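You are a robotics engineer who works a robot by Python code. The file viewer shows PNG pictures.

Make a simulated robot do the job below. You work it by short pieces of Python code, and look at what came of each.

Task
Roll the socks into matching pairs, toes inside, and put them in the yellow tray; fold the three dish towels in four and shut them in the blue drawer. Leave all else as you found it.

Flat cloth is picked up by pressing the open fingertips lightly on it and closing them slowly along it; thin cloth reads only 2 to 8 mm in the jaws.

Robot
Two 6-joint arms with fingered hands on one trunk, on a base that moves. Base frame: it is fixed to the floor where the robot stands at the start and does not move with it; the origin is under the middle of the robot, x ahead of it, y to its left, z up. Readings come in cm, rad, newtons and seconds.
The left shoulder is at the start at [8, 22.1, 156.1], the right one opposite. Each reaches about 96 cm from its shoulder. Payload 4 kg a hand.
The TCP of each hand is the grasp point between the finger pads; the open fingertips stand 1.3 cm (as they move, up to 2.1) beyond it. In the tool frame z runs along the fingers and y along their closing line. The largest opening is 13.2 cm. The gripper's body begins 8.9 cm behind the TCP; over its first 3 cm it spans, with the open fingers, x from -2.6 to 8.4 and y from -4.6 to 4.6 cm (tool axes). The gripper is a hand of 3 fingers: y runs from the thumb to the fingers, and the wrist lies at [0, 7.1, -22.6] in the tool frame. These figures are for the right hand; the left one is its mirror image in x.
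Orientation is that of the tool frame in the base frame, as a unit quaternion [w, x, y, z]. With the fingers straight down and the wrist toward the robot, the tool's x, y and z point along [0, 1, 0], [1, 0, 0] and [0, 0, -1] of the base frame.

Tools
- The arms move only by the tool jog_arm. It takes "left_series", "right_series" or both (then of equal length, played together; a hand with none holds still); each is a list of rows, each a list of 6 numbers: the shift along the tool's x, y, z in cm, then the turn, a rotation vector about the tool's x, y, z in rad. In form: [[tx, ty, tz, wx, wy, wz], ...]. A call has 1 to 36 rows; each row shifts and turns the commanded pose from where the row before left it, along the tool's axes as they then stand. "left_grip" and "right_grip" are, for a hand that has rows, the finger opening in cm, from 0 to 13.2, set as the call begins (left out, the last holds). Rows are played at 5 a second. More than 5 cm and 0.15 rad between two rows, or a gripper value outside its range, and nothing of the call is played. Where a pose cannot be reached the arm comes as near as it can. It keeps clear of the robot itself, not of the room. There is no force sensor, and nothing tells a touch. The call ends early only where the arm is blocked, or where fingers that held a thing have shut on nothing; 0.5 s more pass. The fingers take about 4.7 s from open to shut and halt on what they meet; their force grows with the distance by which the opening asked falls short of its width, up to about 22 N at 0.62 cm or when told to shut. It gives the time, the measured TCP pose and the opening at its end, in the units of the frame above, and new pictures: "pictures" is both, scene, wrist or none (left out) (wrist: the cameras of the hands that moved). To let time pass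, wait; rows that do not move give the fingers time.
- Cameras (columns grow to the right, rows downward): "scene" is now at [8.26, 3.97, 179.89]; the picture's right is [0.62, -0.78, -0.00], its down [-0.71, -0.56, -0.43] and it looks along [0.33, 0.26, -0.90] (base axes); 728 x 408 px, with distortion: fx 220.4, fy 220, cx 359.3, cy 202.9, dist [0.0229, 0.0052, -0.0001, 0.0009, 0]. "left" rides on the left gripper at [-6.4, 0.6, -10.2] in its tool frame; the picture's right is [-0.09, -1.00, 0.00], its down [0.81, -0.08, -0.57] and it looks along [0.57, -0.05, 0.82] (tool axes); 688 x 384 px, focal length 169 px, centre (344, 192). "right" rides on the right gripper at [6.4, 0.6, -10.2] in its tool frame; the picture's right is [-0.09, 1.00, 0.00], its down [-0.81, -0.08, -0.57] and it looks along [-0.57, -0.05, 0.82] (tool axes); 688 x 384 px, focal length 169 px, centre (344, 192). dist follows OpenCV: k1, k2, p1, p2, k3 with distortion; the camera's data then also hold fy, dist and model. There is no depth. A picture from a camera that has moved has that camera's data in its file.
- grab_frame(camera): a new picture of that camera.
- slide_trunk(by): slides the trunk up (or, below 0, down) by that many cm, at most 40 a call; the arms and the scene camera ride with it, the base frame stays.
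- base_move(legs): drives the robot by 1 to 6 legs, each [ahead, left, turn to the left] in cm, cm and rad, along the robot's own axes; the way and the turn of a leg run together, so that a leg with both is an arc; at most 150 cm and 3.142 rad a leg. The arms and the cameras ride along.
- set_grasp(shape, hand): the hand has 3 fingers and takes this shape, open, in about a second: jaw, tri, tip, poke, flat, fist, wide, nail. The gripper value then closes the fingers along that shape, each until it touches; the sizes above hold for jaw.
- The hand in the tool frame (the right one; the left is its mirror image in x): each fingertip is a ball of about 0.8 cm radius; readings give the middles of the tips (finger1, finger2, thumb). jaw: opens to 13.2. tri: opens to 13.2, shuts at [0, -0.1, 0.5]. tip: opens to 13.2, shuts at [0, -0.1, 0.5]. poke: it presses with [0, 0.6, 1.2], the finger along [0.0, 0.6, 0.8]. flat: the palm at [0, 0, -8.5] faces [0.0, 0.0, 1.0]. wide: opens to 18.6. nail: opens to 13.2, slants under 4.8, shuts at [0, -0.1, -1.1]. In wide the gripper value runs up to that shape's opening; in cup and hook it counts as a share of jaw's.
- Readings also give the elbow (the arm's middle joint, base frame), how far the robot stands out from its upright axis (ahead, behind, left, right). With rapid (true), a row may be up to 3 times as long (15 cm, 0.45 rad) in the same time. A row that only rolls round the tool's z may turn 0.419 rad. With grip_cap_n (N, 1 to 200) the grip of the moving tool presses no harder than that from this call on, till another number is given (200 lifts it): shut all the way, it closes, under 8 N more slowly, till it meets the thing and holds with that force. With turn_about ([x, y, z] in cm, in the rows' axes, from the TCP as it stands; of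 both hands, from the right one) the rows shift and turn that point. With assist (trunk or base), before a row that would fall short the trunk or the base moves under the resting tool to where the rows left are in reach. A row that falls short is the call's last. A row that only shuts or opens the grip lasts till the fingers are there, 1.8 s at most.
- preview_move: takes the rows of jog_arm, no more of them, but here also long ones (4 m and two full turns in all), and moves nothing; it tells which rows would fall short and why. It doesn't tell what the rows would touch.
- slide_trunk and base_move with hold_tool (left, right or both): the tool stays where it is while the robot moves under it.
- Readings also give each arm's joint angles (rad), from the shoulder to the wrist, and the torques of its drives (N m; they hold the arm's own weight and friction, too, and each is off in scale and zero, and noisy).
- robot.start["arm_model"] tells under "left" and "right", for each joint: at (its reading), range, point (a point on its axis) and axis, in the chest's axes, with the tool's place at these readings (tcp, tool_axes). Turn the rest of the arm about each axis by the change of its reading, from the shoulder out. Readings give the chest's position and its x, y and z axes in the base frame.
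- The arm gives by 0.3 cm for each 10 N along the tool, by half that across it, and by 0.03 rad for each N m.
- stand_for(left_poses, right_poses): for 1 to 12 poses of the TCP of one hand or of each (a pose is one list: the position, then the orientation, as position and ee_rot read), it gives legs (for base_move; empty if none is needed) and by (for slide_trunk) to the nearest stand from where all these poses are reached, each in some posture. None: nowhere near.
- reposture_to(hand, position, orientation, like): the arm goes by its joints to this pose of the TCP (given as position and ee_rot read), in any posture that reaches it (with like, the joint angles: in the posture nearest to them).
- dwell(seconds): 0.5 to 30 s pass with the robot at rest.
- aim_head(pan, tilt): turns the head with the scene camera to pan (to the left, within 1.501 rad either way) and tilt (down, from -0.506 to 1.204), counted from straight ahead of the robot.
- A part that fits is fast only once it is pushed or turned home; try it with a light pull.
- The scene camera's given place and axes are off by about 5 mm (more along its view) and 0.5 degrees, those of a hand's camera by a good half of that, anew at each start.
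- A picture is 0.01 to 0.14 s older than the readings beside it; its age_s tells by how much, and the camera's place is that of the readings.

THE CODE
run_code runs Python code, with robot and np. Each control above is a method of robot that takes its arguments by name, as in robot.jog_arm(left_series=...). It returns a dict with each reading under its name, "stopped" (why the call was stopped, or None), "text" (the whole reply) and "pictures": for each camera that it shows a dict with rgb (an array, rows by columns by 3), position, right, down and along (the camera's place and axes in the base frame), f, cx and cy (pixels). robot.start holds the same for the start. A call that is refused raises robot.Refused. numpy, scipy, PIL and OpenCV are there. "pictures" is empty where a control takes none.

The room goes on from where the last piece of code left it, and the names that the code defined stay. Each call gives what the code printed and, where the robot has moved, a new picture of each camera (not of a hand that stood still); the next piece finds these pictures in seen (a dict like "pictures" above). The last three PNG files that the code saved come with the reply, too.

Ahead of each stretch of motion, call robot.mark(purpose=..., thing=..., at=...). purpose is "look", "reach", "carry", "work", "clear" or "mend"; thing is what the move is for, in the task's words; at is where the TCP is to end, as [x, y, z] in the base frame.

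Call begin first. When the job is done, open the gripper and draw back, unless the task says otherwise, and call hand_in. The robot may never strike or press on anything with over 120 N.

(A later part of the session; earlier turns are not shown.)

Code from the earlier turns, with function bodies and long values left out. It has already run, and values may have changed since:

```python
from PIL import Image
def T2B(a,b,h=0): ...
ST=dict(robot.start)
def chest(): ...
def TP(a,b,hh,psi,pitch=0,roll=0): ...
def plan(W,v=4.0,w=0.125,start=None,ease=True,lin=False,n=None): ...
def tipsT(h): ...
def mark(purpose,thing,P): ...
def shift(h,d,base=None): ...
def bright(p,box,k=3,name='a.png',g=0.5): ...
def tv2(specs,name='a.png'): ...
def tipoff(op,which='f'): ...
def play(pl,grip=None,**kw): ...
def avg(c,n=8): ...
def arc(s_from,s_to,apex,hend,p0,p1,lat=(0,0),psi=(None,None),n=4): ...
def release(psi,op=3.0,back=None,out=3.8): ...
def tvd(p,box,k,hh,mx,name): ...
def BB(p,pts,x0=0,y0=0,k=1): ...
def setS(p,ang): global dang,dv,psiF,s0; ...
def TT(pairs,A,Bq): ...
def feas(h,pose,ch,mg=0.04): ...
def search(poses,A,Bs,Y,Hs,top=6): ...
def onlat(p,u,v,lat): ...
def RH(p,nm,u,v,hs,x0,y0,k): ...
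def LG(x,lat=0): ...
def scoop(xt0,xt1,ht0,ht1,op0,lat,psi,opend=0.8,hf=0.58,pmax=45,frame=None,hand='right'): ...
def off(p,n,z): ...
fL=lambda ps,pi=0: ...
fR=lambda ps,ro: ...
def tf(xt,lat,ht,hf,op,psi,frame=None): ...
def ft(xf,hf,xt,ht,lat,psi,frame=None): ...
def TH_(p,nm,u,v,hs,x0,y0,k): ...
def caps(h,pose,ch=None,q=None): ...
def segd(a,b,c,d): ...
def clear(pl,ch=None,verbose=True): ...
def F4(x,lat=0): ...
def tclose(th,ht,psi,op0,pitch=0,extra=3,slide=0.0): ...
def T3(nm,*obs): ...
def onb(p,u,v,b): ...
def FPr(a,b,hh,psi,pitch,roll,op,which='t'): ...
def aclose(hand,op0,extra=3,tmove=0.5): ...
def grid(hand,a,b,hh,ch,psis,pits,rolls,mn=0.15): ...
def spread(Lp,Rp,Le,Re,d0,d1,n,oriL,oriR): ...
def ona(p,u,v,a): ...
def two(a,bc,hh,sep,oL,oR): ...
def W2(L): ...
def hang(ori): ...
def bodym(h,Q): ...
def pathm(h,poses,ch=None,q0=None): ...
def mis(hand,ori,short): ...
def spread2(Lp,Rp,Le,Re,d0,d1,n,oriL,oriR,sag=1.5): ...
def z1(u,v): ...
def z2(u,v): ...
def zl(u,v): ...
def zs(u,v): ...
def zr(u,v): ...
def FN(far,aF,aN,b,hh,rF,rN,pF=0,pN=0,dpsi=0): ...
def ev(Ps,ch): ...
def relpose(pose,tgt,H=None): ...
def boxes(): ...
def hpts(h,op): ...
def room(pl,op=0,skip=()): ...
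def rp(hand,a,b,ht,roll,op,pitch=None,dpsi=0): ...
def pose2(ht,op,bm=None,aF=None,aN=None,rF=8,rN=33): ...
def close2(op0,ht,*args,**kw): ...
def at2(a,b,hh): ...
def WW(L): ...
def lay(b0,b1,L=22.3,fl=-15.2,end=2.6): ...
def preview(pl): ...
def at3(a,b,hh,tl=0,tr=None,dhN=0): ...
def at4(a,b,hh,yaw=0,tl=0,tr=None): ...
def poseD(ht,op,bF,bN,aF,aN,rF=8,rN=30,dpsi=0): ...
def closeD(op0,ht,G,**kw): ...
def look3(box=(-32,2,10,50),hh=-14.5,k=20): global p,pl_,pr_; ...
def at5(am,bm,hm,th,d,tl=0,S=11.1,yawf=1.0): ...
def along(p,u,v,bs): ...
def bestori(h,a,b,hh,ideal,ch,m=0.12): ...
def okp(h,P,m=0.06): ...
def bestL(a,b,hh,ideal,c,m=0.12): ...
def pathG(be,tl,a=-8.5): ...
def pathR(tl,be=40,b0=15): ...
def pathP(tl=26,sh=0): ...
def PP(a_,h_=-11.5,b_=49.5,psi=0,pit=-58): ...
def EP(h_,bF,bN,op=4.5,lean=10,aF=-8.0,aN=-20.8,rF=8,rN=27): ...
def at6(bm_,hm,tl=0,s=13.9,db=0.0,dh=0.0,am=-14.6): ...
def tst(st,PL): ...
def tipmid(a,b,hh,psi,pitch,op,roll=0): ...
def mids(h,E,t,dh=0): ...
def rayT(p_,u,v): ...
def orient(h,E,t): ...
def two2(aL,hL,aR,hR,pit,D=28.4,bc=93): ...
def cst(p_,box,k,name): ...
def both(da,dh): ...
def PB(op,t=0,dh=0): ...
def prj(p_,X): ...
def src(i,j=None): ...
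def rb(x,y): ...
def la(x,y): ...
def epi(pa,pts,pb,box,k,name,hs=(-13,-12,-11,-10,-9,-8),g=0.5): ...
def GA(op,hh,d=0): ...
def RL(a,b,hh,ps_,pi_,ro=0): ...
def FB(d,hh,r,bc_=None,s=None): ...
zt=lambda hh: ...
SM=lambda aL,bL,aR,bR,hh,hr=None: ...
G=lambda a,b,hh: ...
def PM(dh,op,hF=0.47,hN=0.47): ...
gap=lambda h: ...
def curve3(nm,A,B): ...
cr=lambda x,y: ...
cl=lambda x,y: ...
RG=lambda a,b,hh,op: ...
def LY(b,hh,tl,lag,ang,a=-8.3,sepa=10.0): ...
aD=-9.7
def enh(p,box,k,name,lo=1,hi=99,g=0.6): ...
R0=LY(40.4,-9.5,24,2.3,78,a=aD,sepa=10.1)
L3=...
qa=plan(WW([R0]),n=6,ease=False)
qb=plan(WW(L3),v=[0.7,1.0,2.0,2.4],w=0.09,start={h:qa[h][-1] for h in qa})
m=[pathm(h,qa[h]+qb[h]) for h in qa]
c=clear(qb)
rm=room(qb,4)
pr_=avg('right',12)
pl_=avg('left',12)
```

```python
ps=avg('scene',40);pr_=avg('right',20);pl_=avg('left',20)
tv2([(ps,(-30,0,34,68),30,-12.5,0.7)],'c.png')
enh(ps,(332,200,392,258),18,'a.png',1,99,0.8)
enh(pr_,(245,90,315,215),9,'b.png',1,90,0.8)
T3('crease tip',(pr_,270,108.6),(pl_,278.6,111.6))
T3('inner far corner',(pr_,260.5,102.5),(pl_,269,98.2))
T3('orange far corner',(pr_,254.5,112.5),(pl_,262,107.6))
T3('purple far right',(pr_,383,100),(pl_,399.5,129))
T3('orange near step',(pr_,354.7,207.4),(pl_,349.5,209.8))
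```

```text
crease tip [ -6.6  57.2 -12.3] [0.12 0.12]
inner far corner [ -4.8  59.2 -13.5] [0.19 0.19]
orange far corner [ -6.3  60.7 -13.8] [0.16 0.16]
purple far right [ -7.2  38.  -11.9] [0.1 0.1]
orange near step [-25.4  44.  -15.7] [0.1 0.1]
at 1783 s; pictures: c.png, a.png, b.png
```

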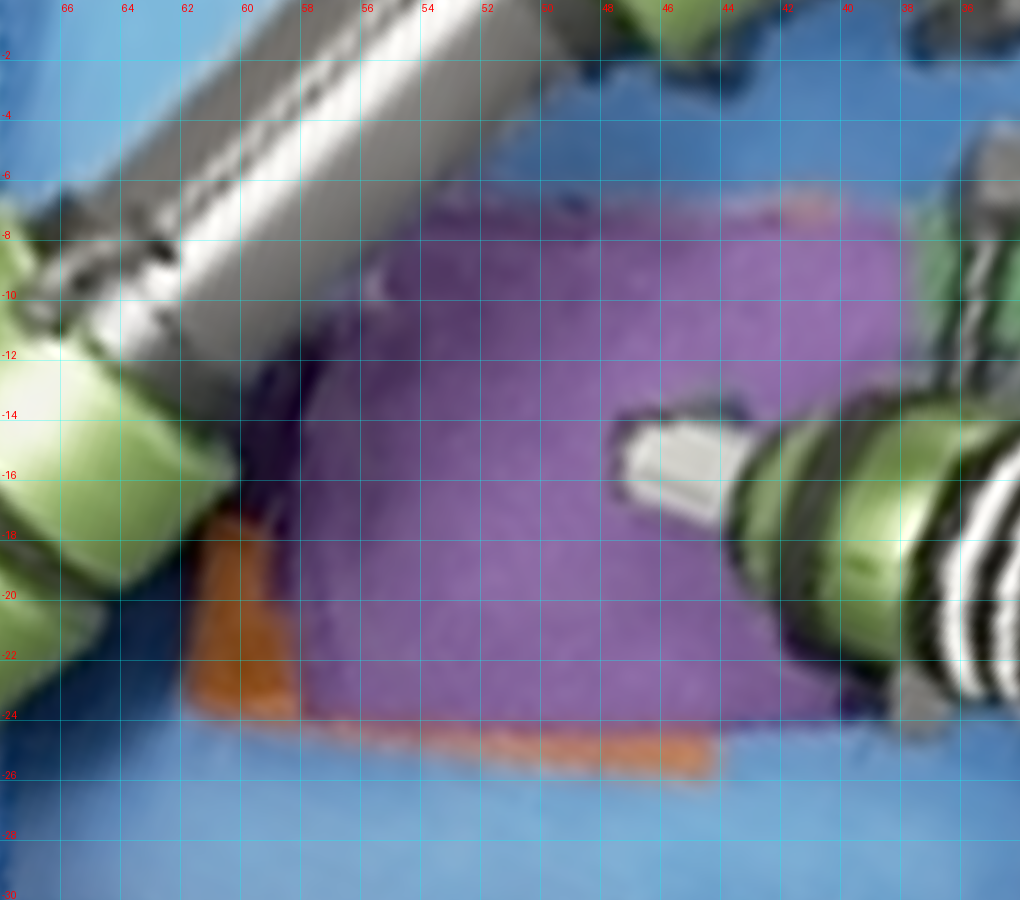

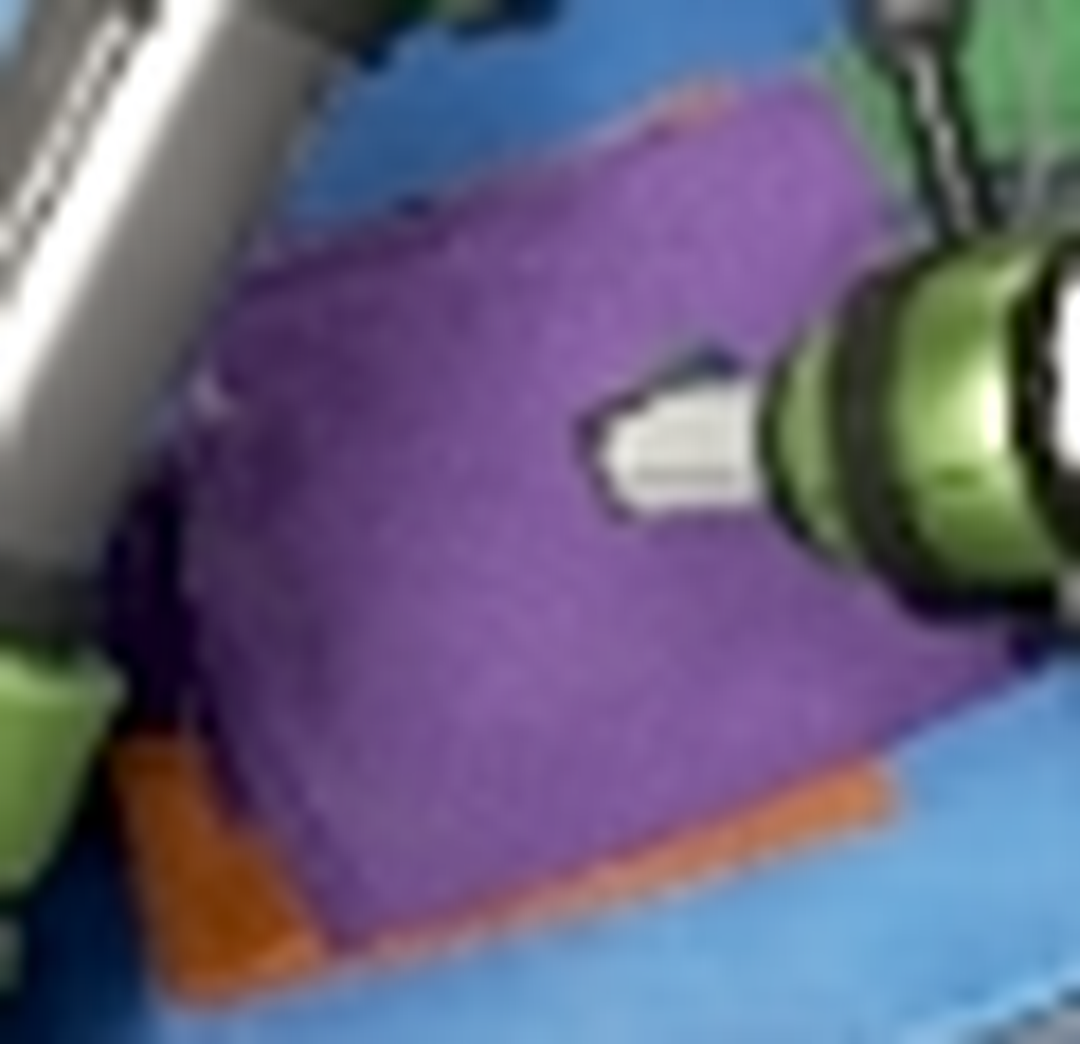

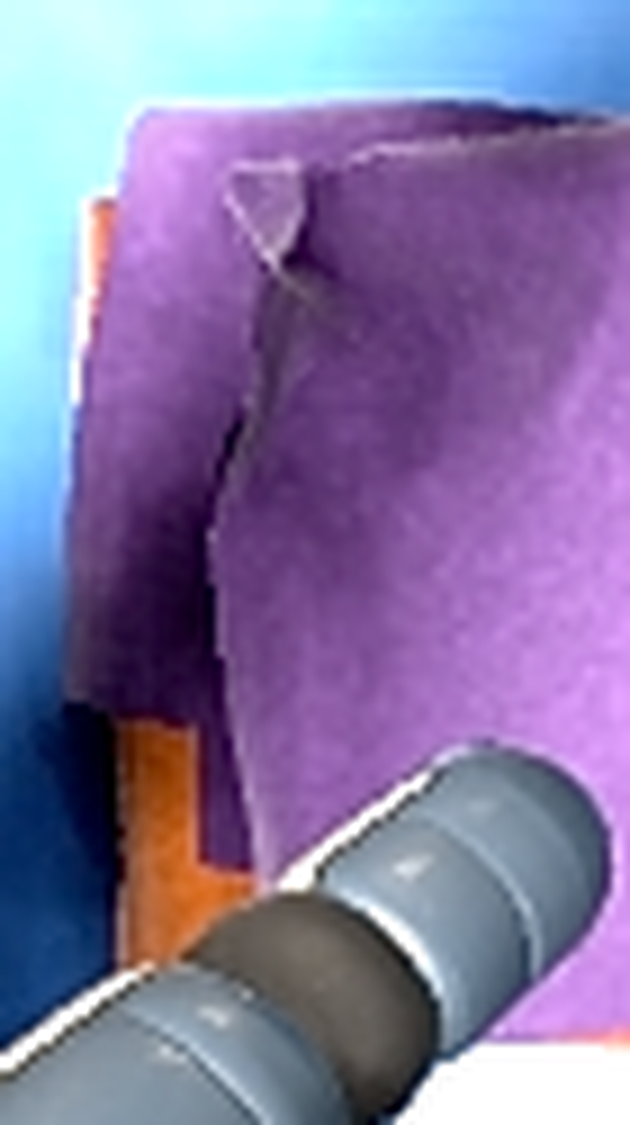

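```python
CP=lambda a,b,hh,op,ro=20,dps=0: rp('left',a,b,hh,ro,op,pitch=-2,dpsi=dps)
for dps in (0,-12):
    W=[CP(-9,52,0,3.4,14,dps),CP(-8,56.2,-7,3.4,20,dps),CP(-8,56.4,-12.3,3.4,20,dps),CP(-7,56.8,-10.3,0,25,dps),CP(-4.5,57.2,-11,0,31,dps)]
    Wr=[shift('right',[-2,-1.5,0.5]),shift('right',[-4,-3,1]),shift('right',[-4,-3,1]),shift('right',[-4,-3,1]),shift('right',[-4,-3,1])]
    q=plan({'left':W,'right':Wr},v=2,w=0.1);print(dps,[pathm(h,q[h]) for h in q],clear(q,verbose=False),room(q,3.4))
curve3('side edge',[(275.5,119),(273,131),(268.5,148)],[(286,125),(283,135),(279,147),(277,152)])
T3('tip base',(pr_,275.7,119),(pl_,285.5,125.5))
T3('tip right',(pr_,278.5,108),(pl_,288,111.5))
enh(pl_,(260,90,320,160),14,'a.png',1,95,0.9)
```

```text
0 [(0.58, 2.7, 0.08), (0.31, 3.7, 0.03)] (np.float64(2.3), 0, 'body', 'cam') [('left', (2.0, 11, 'tip', 'floor')), ('right', (10.3, 14, 'tip', 'panel'))]
-12 [(0.6, 3.0, 0.11), (0.31, 3.7, 0.03)] (np.float64(2.3), 0, 'body', 'cam') [('left', (2.0, 11, 'tip', 'floor')), ('right', (10.3, 14, 'tip', 'panel'))]
side edge (276, 119) [-9.6 55.3 -9. ] 0.0 71
side edge (273, 131) [-11.2  56.1  -9.7] 0.0 121
side edge (268, 148) [-13.2  58.2 -12.4] 0.21 199
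tip base [ -8.5  56.2 -12. ] [0.21 0.21]
tip right [ -6.4  55.8 -12.7] [0.14 0.14]
at 1783 s; pictures: a.png
```

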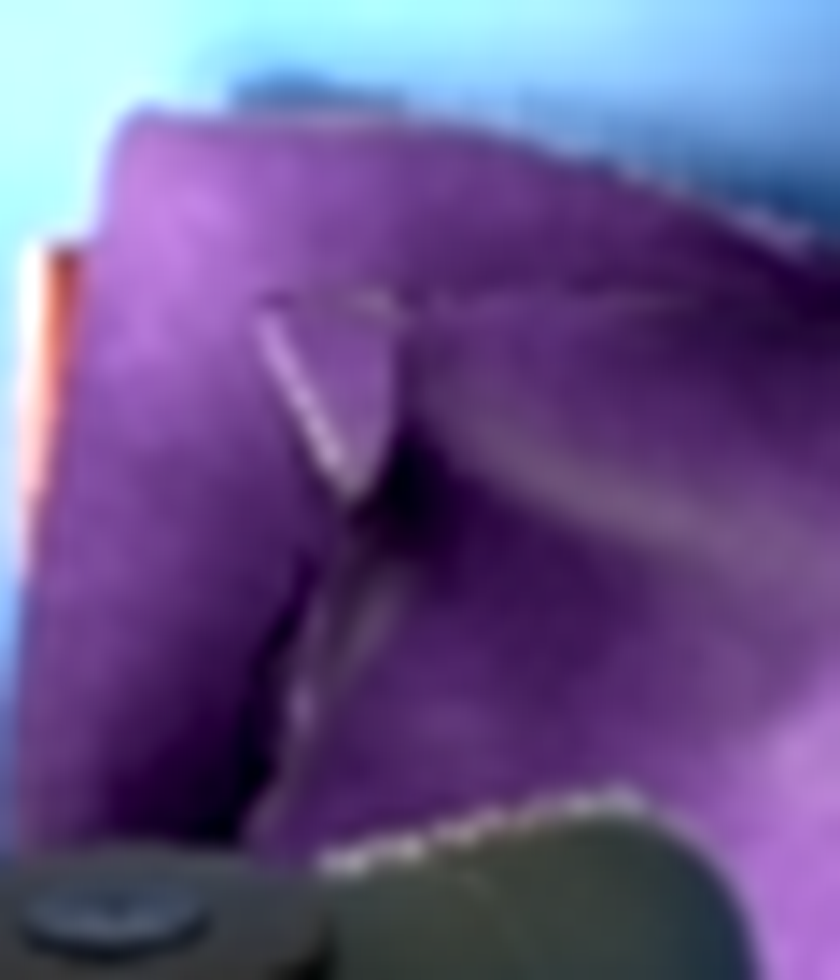

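```python
W=[CP(-9.2,51.5,1,3.4,14),CP(-8.6,56.2,-7.6,3.4,20)]
Wr=[shift('right',[-2,-1.5,0.5]),shift('right',[-4,-3,0.5])]
q=plan({'left':W,'right':Wr},v=[2.4,1.8],w=0.1);m=[pathm(h,q[h]) for h in q];c=clear(q);print(m,room(q,3.4));assert min(x[0] for x in m)>0.04 and c[0]>0.7
mark('mend','purple dish towel',CP(-8.5,56.4,-12,0))
pl0=pl_;play(q,grip={'left':3.4})
pr_=avg('right',16);pl_=avg('left',16);ps=avg('scene',16)
enh(pl_,(260,70,430,240),6,'a.png',1,97,0.7)
enh(pr_,(200,40,360,200),6,'b.png',1,97,0.7)
tv2([(pl_,(-26,-2,46,66),32,-12.0,0.55),(pr_,(-26,-2,46,66),32,-12.0,0.5)],'c.png')
```

```text
clearance (np.float64(2.4), 0, 'body', 'cam')
[(0.58, 2.9, 0.07), (0.32, 3.7, 0.02)] [('left', (5.5, 9, 'kn', 'sideL')), ('right', (9.9, 9, 'tip', 'panel'))]
left T [-8.83 56.15 -6.93] err [-0.08 -0.07  0.02] rot 0.003 open 3.35 tips h [-6.89 -7.74 -7.38]
right T [-24.14  42.09   5.81] err [-0.06 -0.16 -0.04] rot 0.004 open 3.95 tips h [6.08 4.82 5.43]
at 1786 s; pictures: scene, right, left, a.png, b.png, c.png
```

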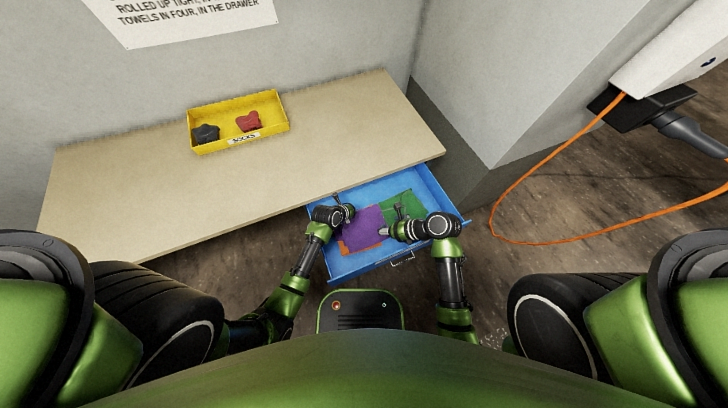

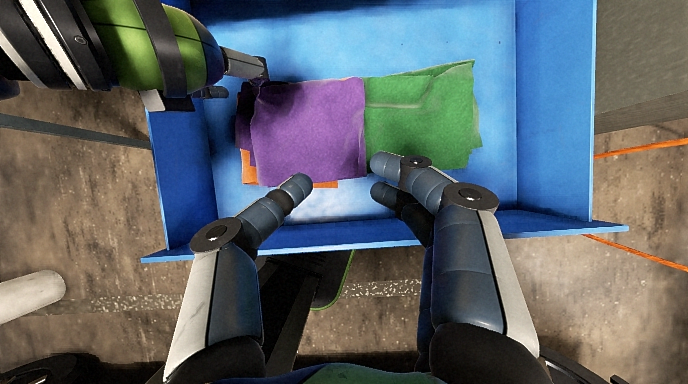

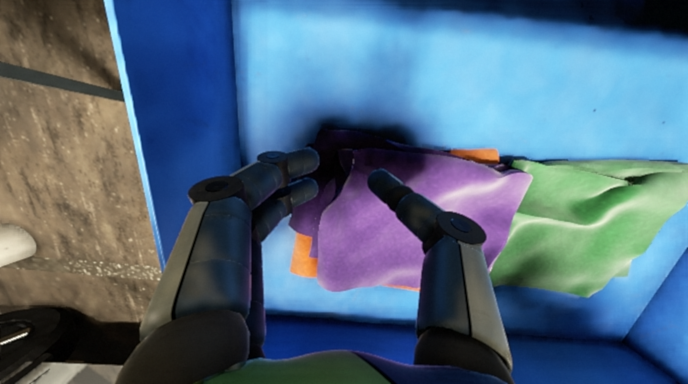

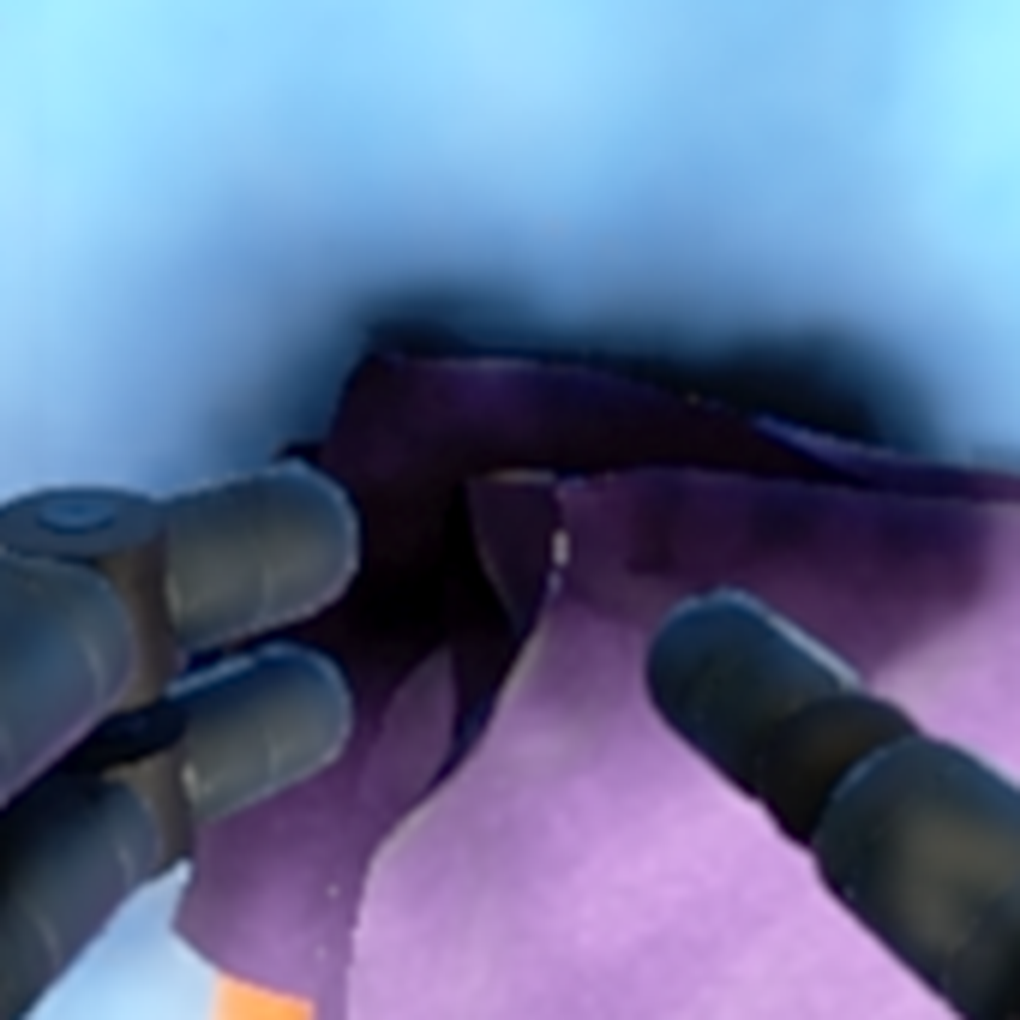

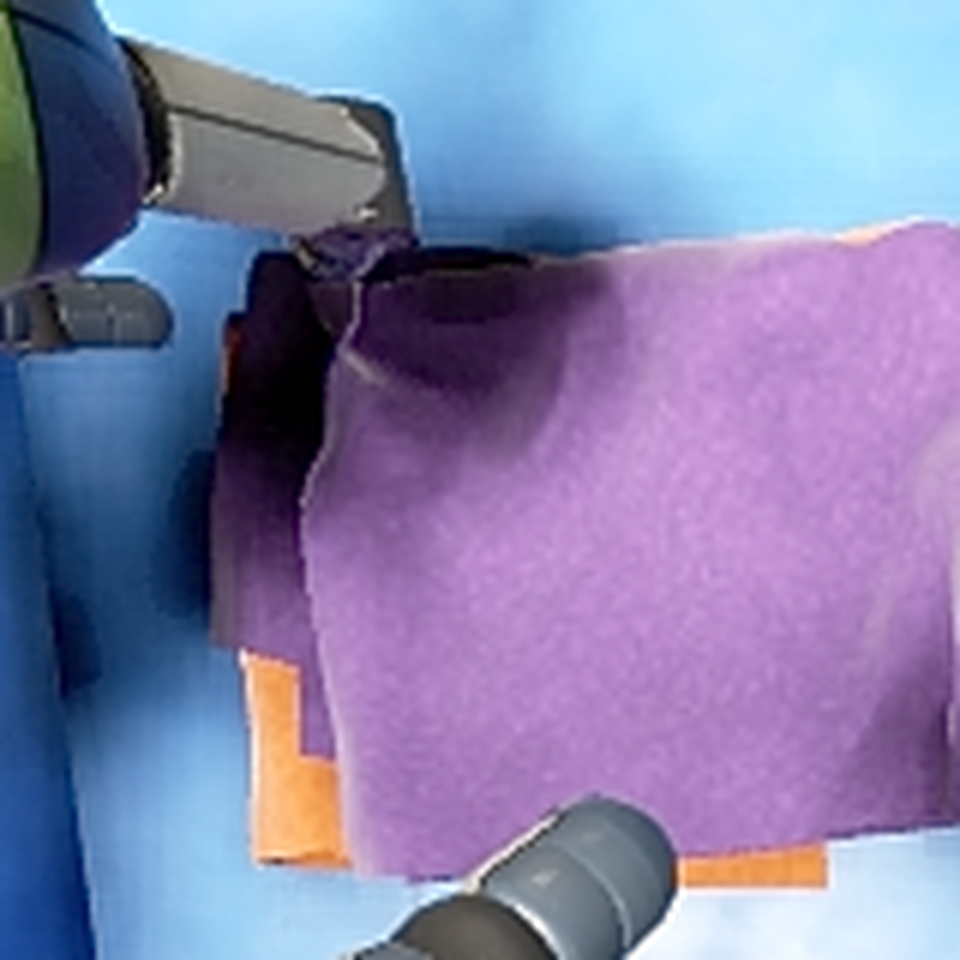

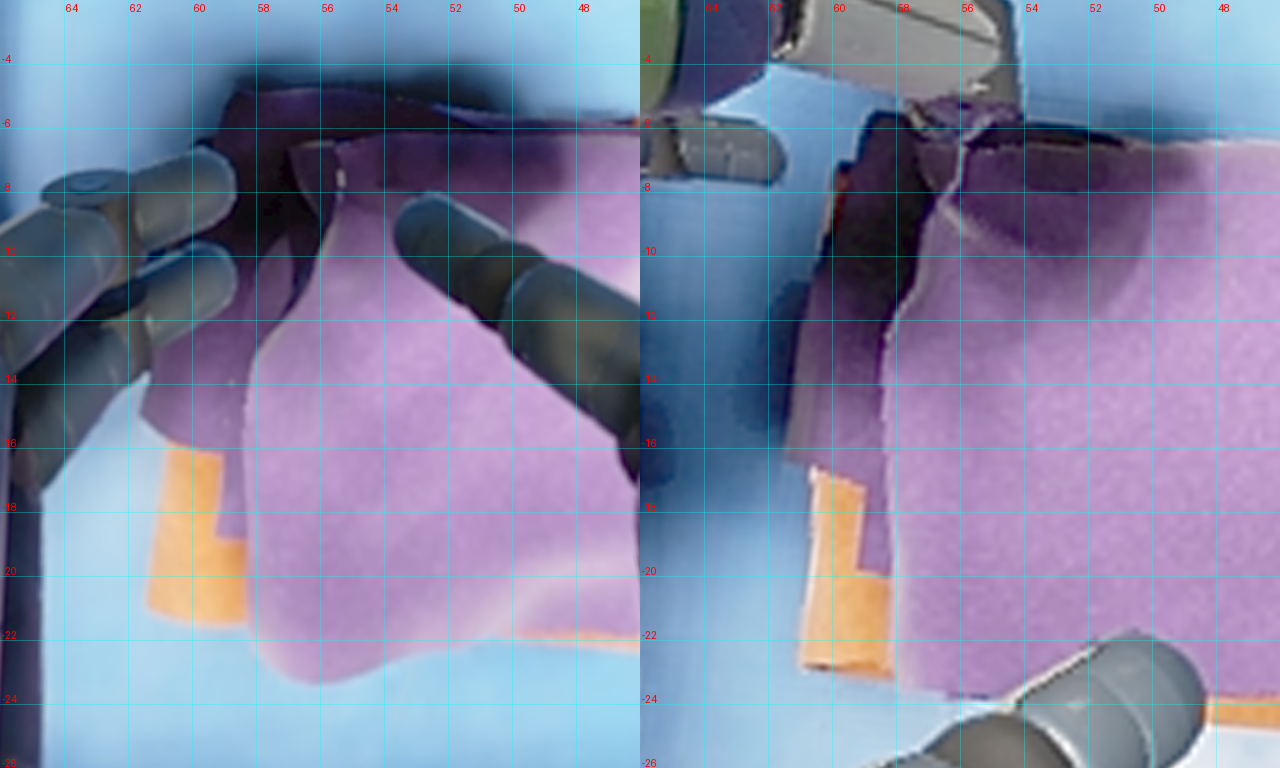

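```python
L_=lambda x,y:(260+x/6,70+y/6);R_=lambda x,y:(200+x/6,40+y/6)
T3('tip',(pl_,*L_(468,478)),(pl0,278.6,111.6))
T3('tip right',(pl_,*L_(556,478)),(pl0,288,111.5))
T3('inner far corner',(pl_,*L_(372,355)),(pl0,269.3,98.2))
T3('inner corner',(pl_,*L_(175,928)),(pr_,*R_(212,642)))
T3('bottom corner',(pl_,310,254),(pr_,*R_(300,752)))
T3('orange corner',(pl_,290.5,273),(pr_,*R_(252,860)))
T3('top corner',(pl_,321,287),(pr_,*R_(355,876)))
T3('peak',(pl_,*L_(562,548)),(pr_,*R_(343,350)))
T3('edge bend',(pl_,*L_(375,860)),(pr_,*R_(304,497)))
T3('peak2',(pl_,*L_(562,548)),(pl0,285.5,125.5))
enh(pl_,(315,135,375,215),12,'a.png',1,70,0.6)
```

```text
tip [ -6.6  56.9 -11.9] [0.05 0.05]
tip right [ -6.5  55.5 -12.2] [0.06 0.06]
inner far corner [ -4.8  58.6 -12.9] [0.02 0.02]
inner corner [-15.9  62.2 -13.6] [0.2 0.2]
bottom corner [-19.5  59.6 -13.2] [0.27 0.27]
orange corner [-22.8  61.9 -13.6] [0.12 0.12]
top corner [-23.5  57.9 -12.4] [0.25 0.25]
peak [ -8.1  55.8 -11.8] [0.74 0.74]
edge bend [-12.9  57.8 -11.1] [0.15 0.15]
peak2 [ -7.9  55.3 -10.4] [0.4 0.4]
at 1786 s; pictures: a.png
```

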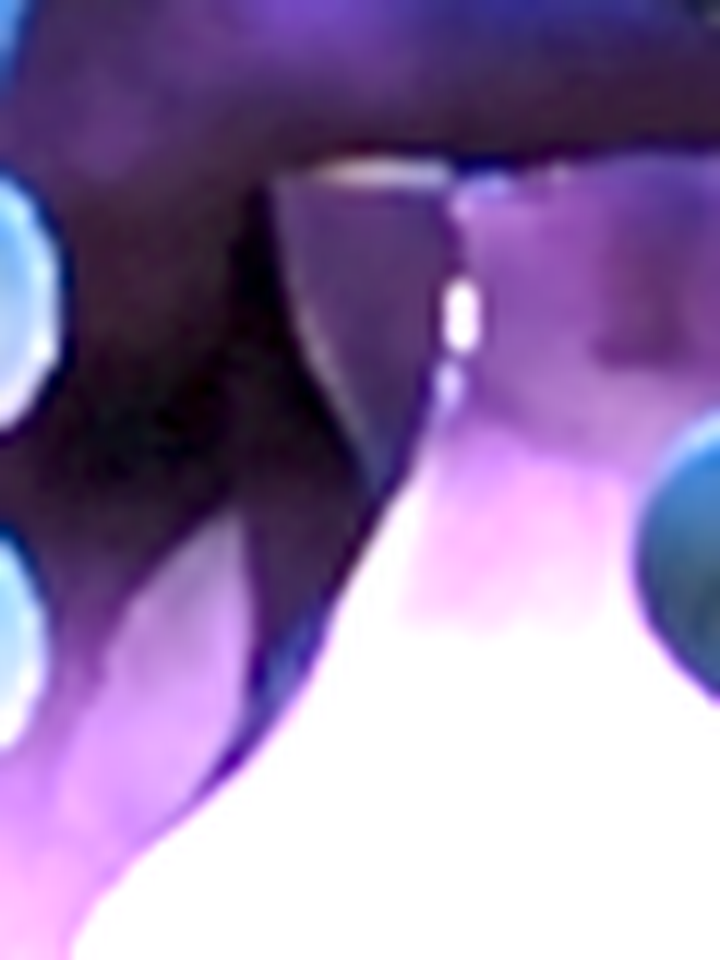

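```python
q=plan({'left':[CP(-8.4,55.9,-10,3.4,17),CP(-8.3,55.9,-11.95,3.4,16)]},v=[1.3,0.7],w=0.08);print(pathm('left',q['left']),room(q,3.4))
mark('mend','purple dish towel',CP(-8.3,55.3,-12,0,16))
play(q);print(tipsT('left').round(2))
S=[CP(-8.3,55.9-0.1*min(k,6),-11.9,max(0,3.4-0.56*k),16) for k in range(1,8)];S+=[S[-1]]*3
play({'left':S},grip={'left':0},grip_cap_n=14);print(ST['left_fingertips'],gap('left'))
pr_=avg('right',12);pl_=avg('left',12)
enh(pl_,(220,70,470,320),4,'a.png',1,97,0.6)
enh(pr_,(200,40,400,200),6,'b.png',1,97,0.7)
```

```text
(0.86, 3.0, 0.05) [('left', (2.3, 5, 'tip', 'floor'))]
left T [ -8.4   55.78 -11.29] err [ 0.01 -0.15  0.04] rot 0.004 open 3.35 tips h [-11.34 -12.04 -11.73]
[[ -7.16  58.28 -11.34]
 [ -9.48  58.32 -12.04]
 [ -8.33  53.24 -11.73]]
left T [ -8.38  55.24 -11.26] err [ 0.04 -0.1   0.02] rot 0.004 open 0.0 tips h [-11.43 -12.26 -11.65]
[[-1.19, 0.27, 0.53], [1.22, 0.44, 0.7], [0.0, -0.39, 0.39]] 0.74
at 1789 s; pictures: scene, left, a.png, b.png
```

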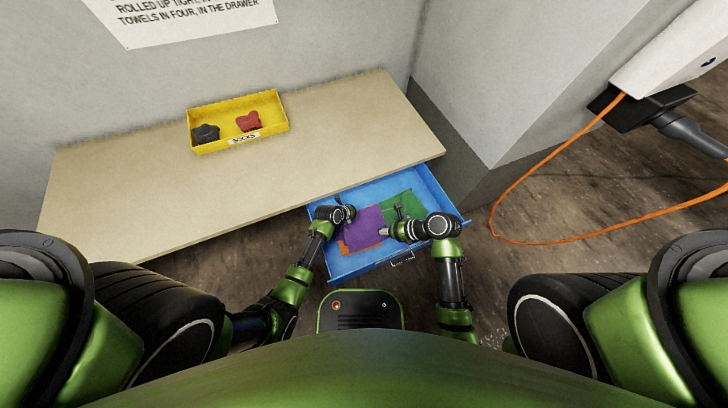

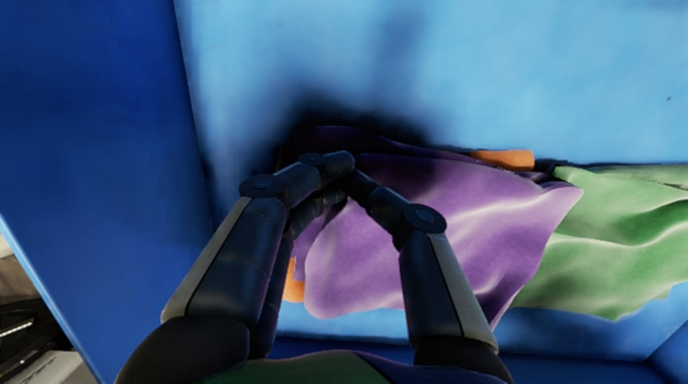

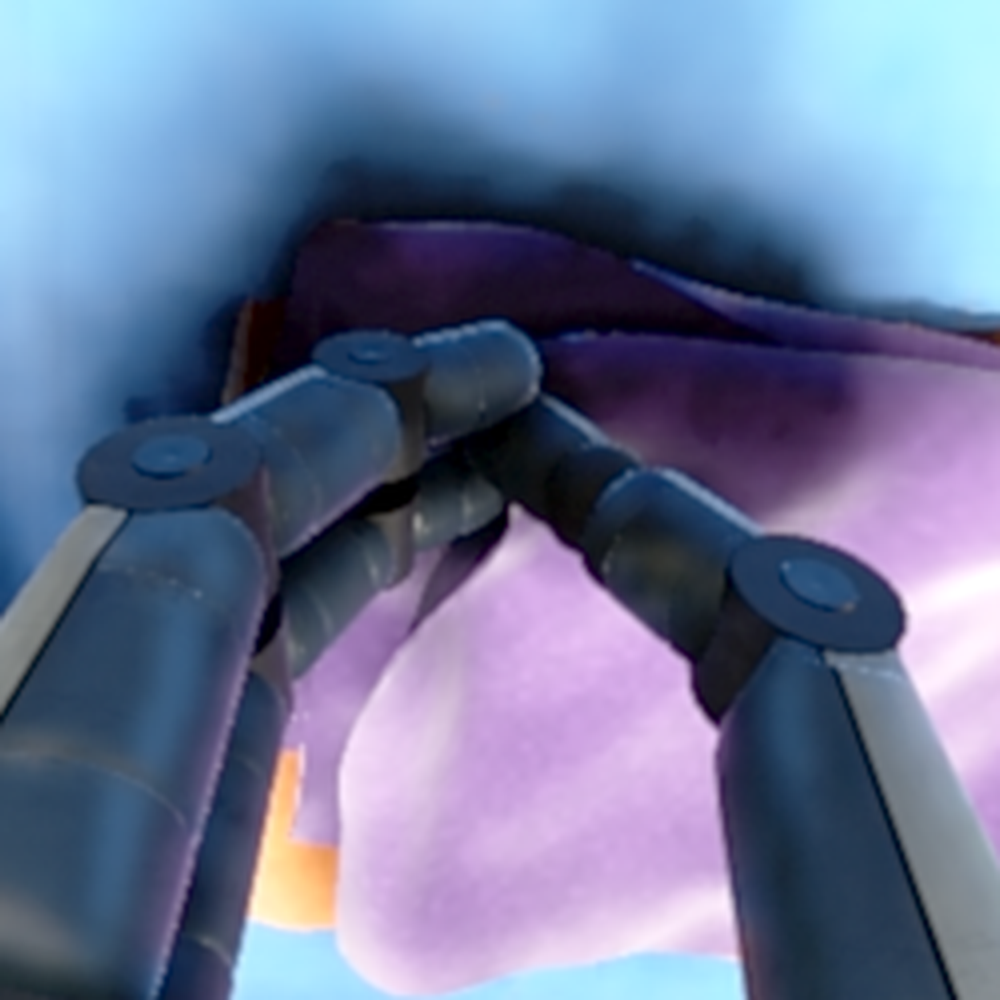

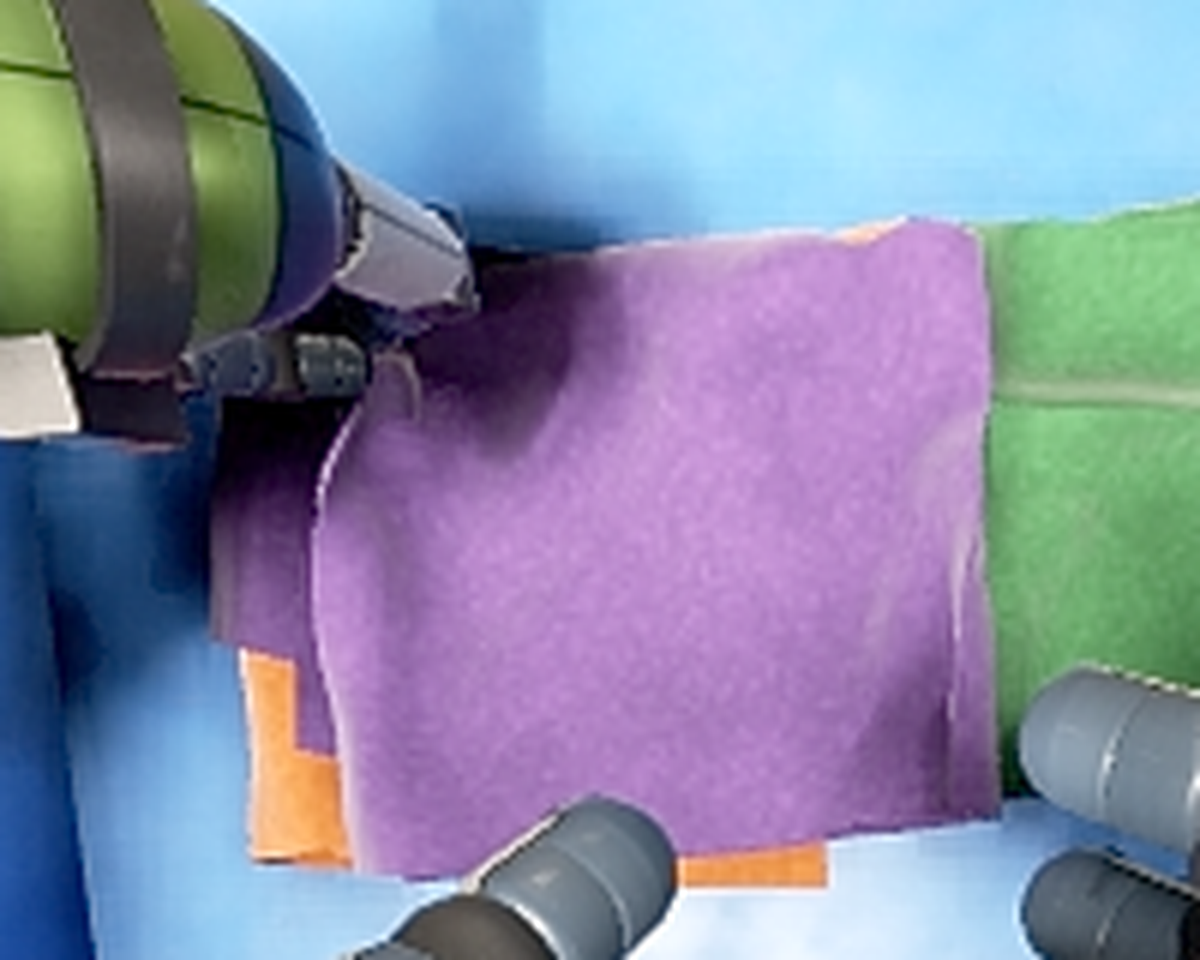

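```python
q=plan({'left':[CP(-7.8,55.6,-10.7,0,19),CP(-6.3,56.3,-10.3,0,24)]},v=[0.4,0.5],w=0.05);print(pathm('left',q['left']),room(q,0))
mark('mend','purple dish towel',CP(-4.8,57,-11,0,30))
play(q);print(ST['left_fingertips'],gap('left'))
pr_=avg('right',12);pl_=avg('left',12)
enh(pl_,(220,70,470,320),4,'a.png',1,97,0.6)
enh(pr_,(200,40,400,200),6,'b.png',1,97,0.7)
```

```text
(0.95, 2.9, 0.02) [('left', (2.6, 0, 'tip', 'floor'))]
left T [-6.53 56.23 -9.65] err [-0.04 -0.1  -0.03] rot 0.003 open 0.0 tips h [ -9.64 -10.7  -10.02]
[[-1.19, 0.27, 0.53], [1.15, 0.34, 0.65], [0.0, -0.39, 0.39]] 0.7
at 1792 s; pictures: scene, left, a.png, b.png
```

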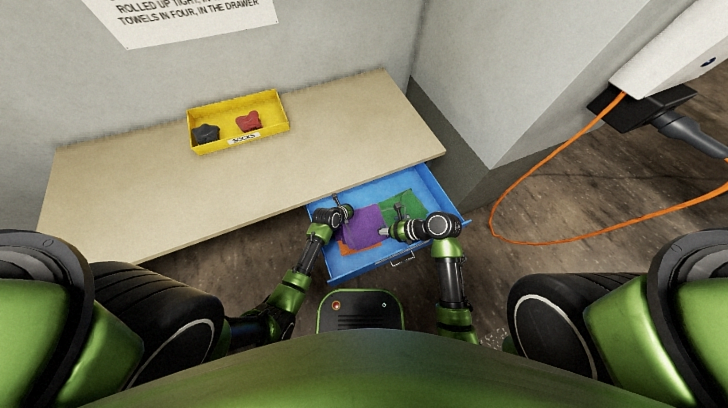

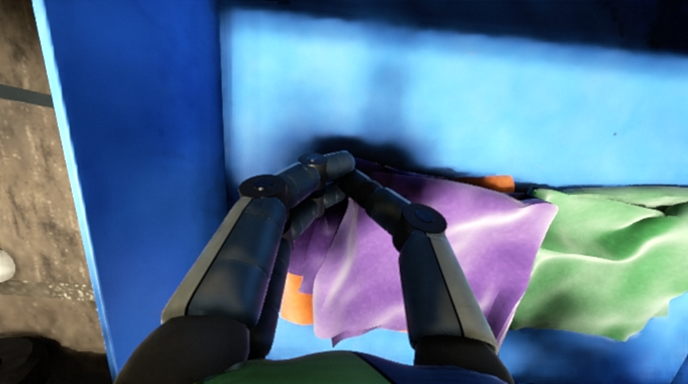

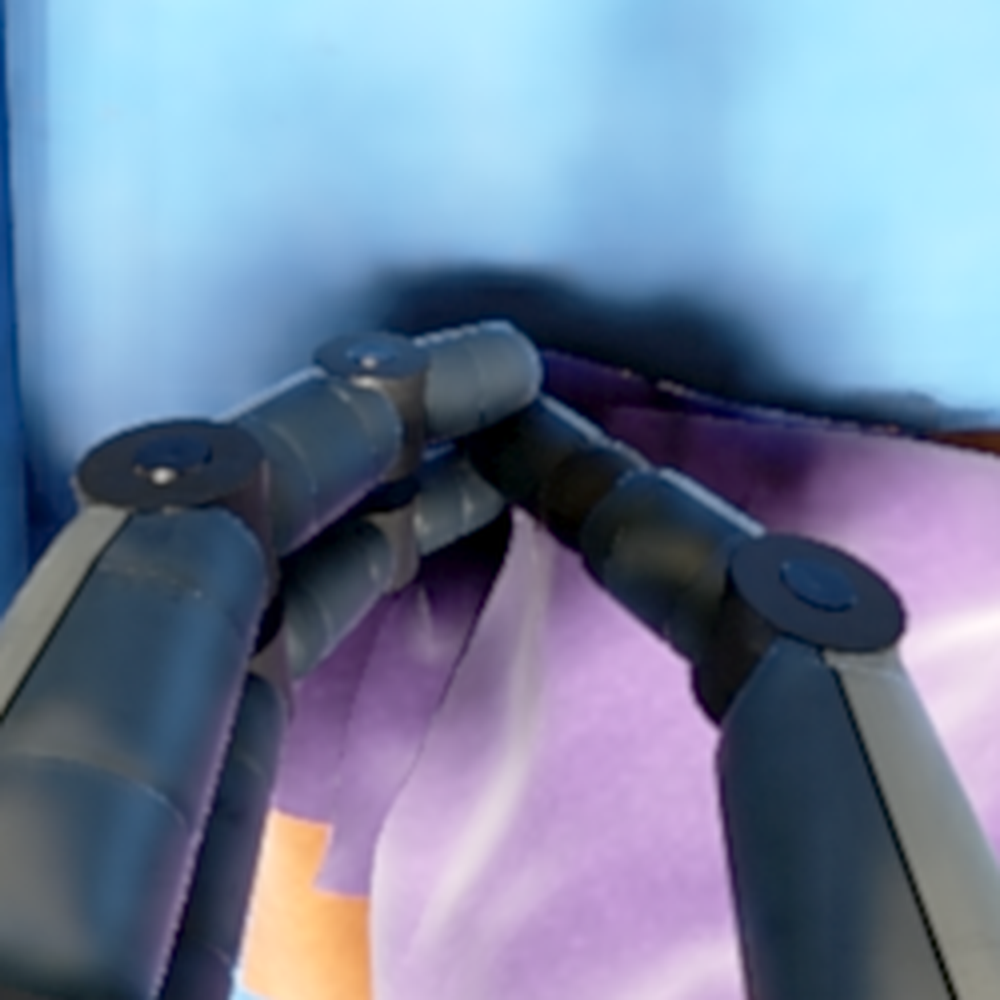

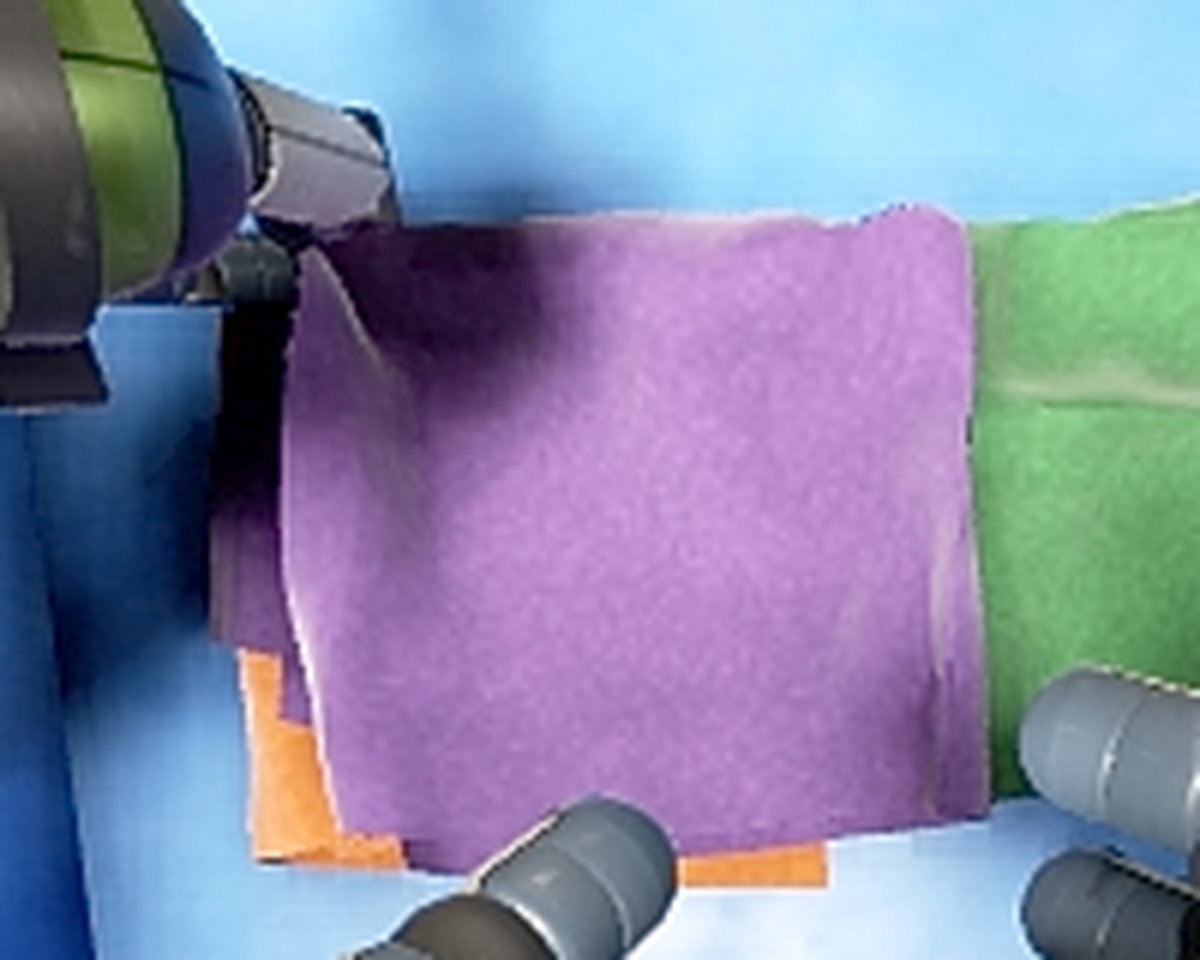

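```python
def NF(a,b,hh,op=5,pit=20,ro=25,psi=90):
    "left hand's near fingertip at a,b,hh"
    R=TP(0,0,0,psi,pit,-ro)[1];return T2B(a,b,hh)-R@(tipoff(op,'f')+np.array([1.2,0,0])),R
qa=plan({'left':[CP(-6.2,56.3,-11.2,2.5,24)]},n=5,ease=False)
W=[CP(-6.4,56.4,-8.8,3,24),NF(-10.5,60,-7.5,5,10),NF(-13.8,60.7,-9.8)]
qb=plan({'left':W},v=[1.0,1.6,1.4],w=0.08,start={'left':qa['left'][-1]})
m=pathm('left',qa['left']+qb['left']);c=clear(qb);print(m,room(qa,2.5),room(qb,5));assert m[0]>0.04 and c[0]>0.7
tst={'left':[NF(-13.8,60.7,-13.3),NF(-19.5,60.4,-13.3)]};print(room(tst,5),clear(tst),[feas('left',P,chest()) for P in tst['left']])
mark('mend','purple dish towel',NF(-13.8,60.7,-13.2))
play(qa,grip={'left':2.6});play(qb,grip={'left':5});print(tipsT('left').round(2))
pr_=avg('right',16);pl_=avg('left',16)
enh(pl_,(220,70,470,320),4,'a.png',1,97,0.6)
enh(pr_,(200,40,400,200),6,'b.png',1,97,0.7)
tv2([(pl_,(-27,-2,48,66),32,-13.2,0.55),(pr_,(-27,-2,48,66),32,-13.2,0.5)],'c.png')
```

```text
clearance (np.float64(9.7), 0, 'wrist', 'fing')
(0.76, 3.3, 0.17) [('left', (3.0, 4, 'cam', 'top'))] [('left', (2.0, 8, 'kn', 'sideL'))]
clearance (np.float64(14.0), 1, 'body', 'fing')
[('left', (1.1, 0, 'tip', 'floor'))] (np.float64(14.0), 1, 'body', 'fing') [np.float64(0.30701071213087205), np.float64(0.11509768936176529)]
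left T [ -6.36  56.24 -10.5 ] err [ 0.03 -0.09  0.02] rot 0.003 open 2.65 tips h [-10.47 -11.43 -10.94]
left T [-12.95  57.75  -7.76] err [-0.04 -0.2  -0.  ] rot 0.006 open 5.02 tips h [-8.82 -9.73 -6.94]
[[-11.71  60.91  -8.82]
 [-13.87  60.56  -9.73]
 [-12.77  54.42  -6.94]]
at 1796 s; pictures: scene, left, a.png, b.png, c.png
```

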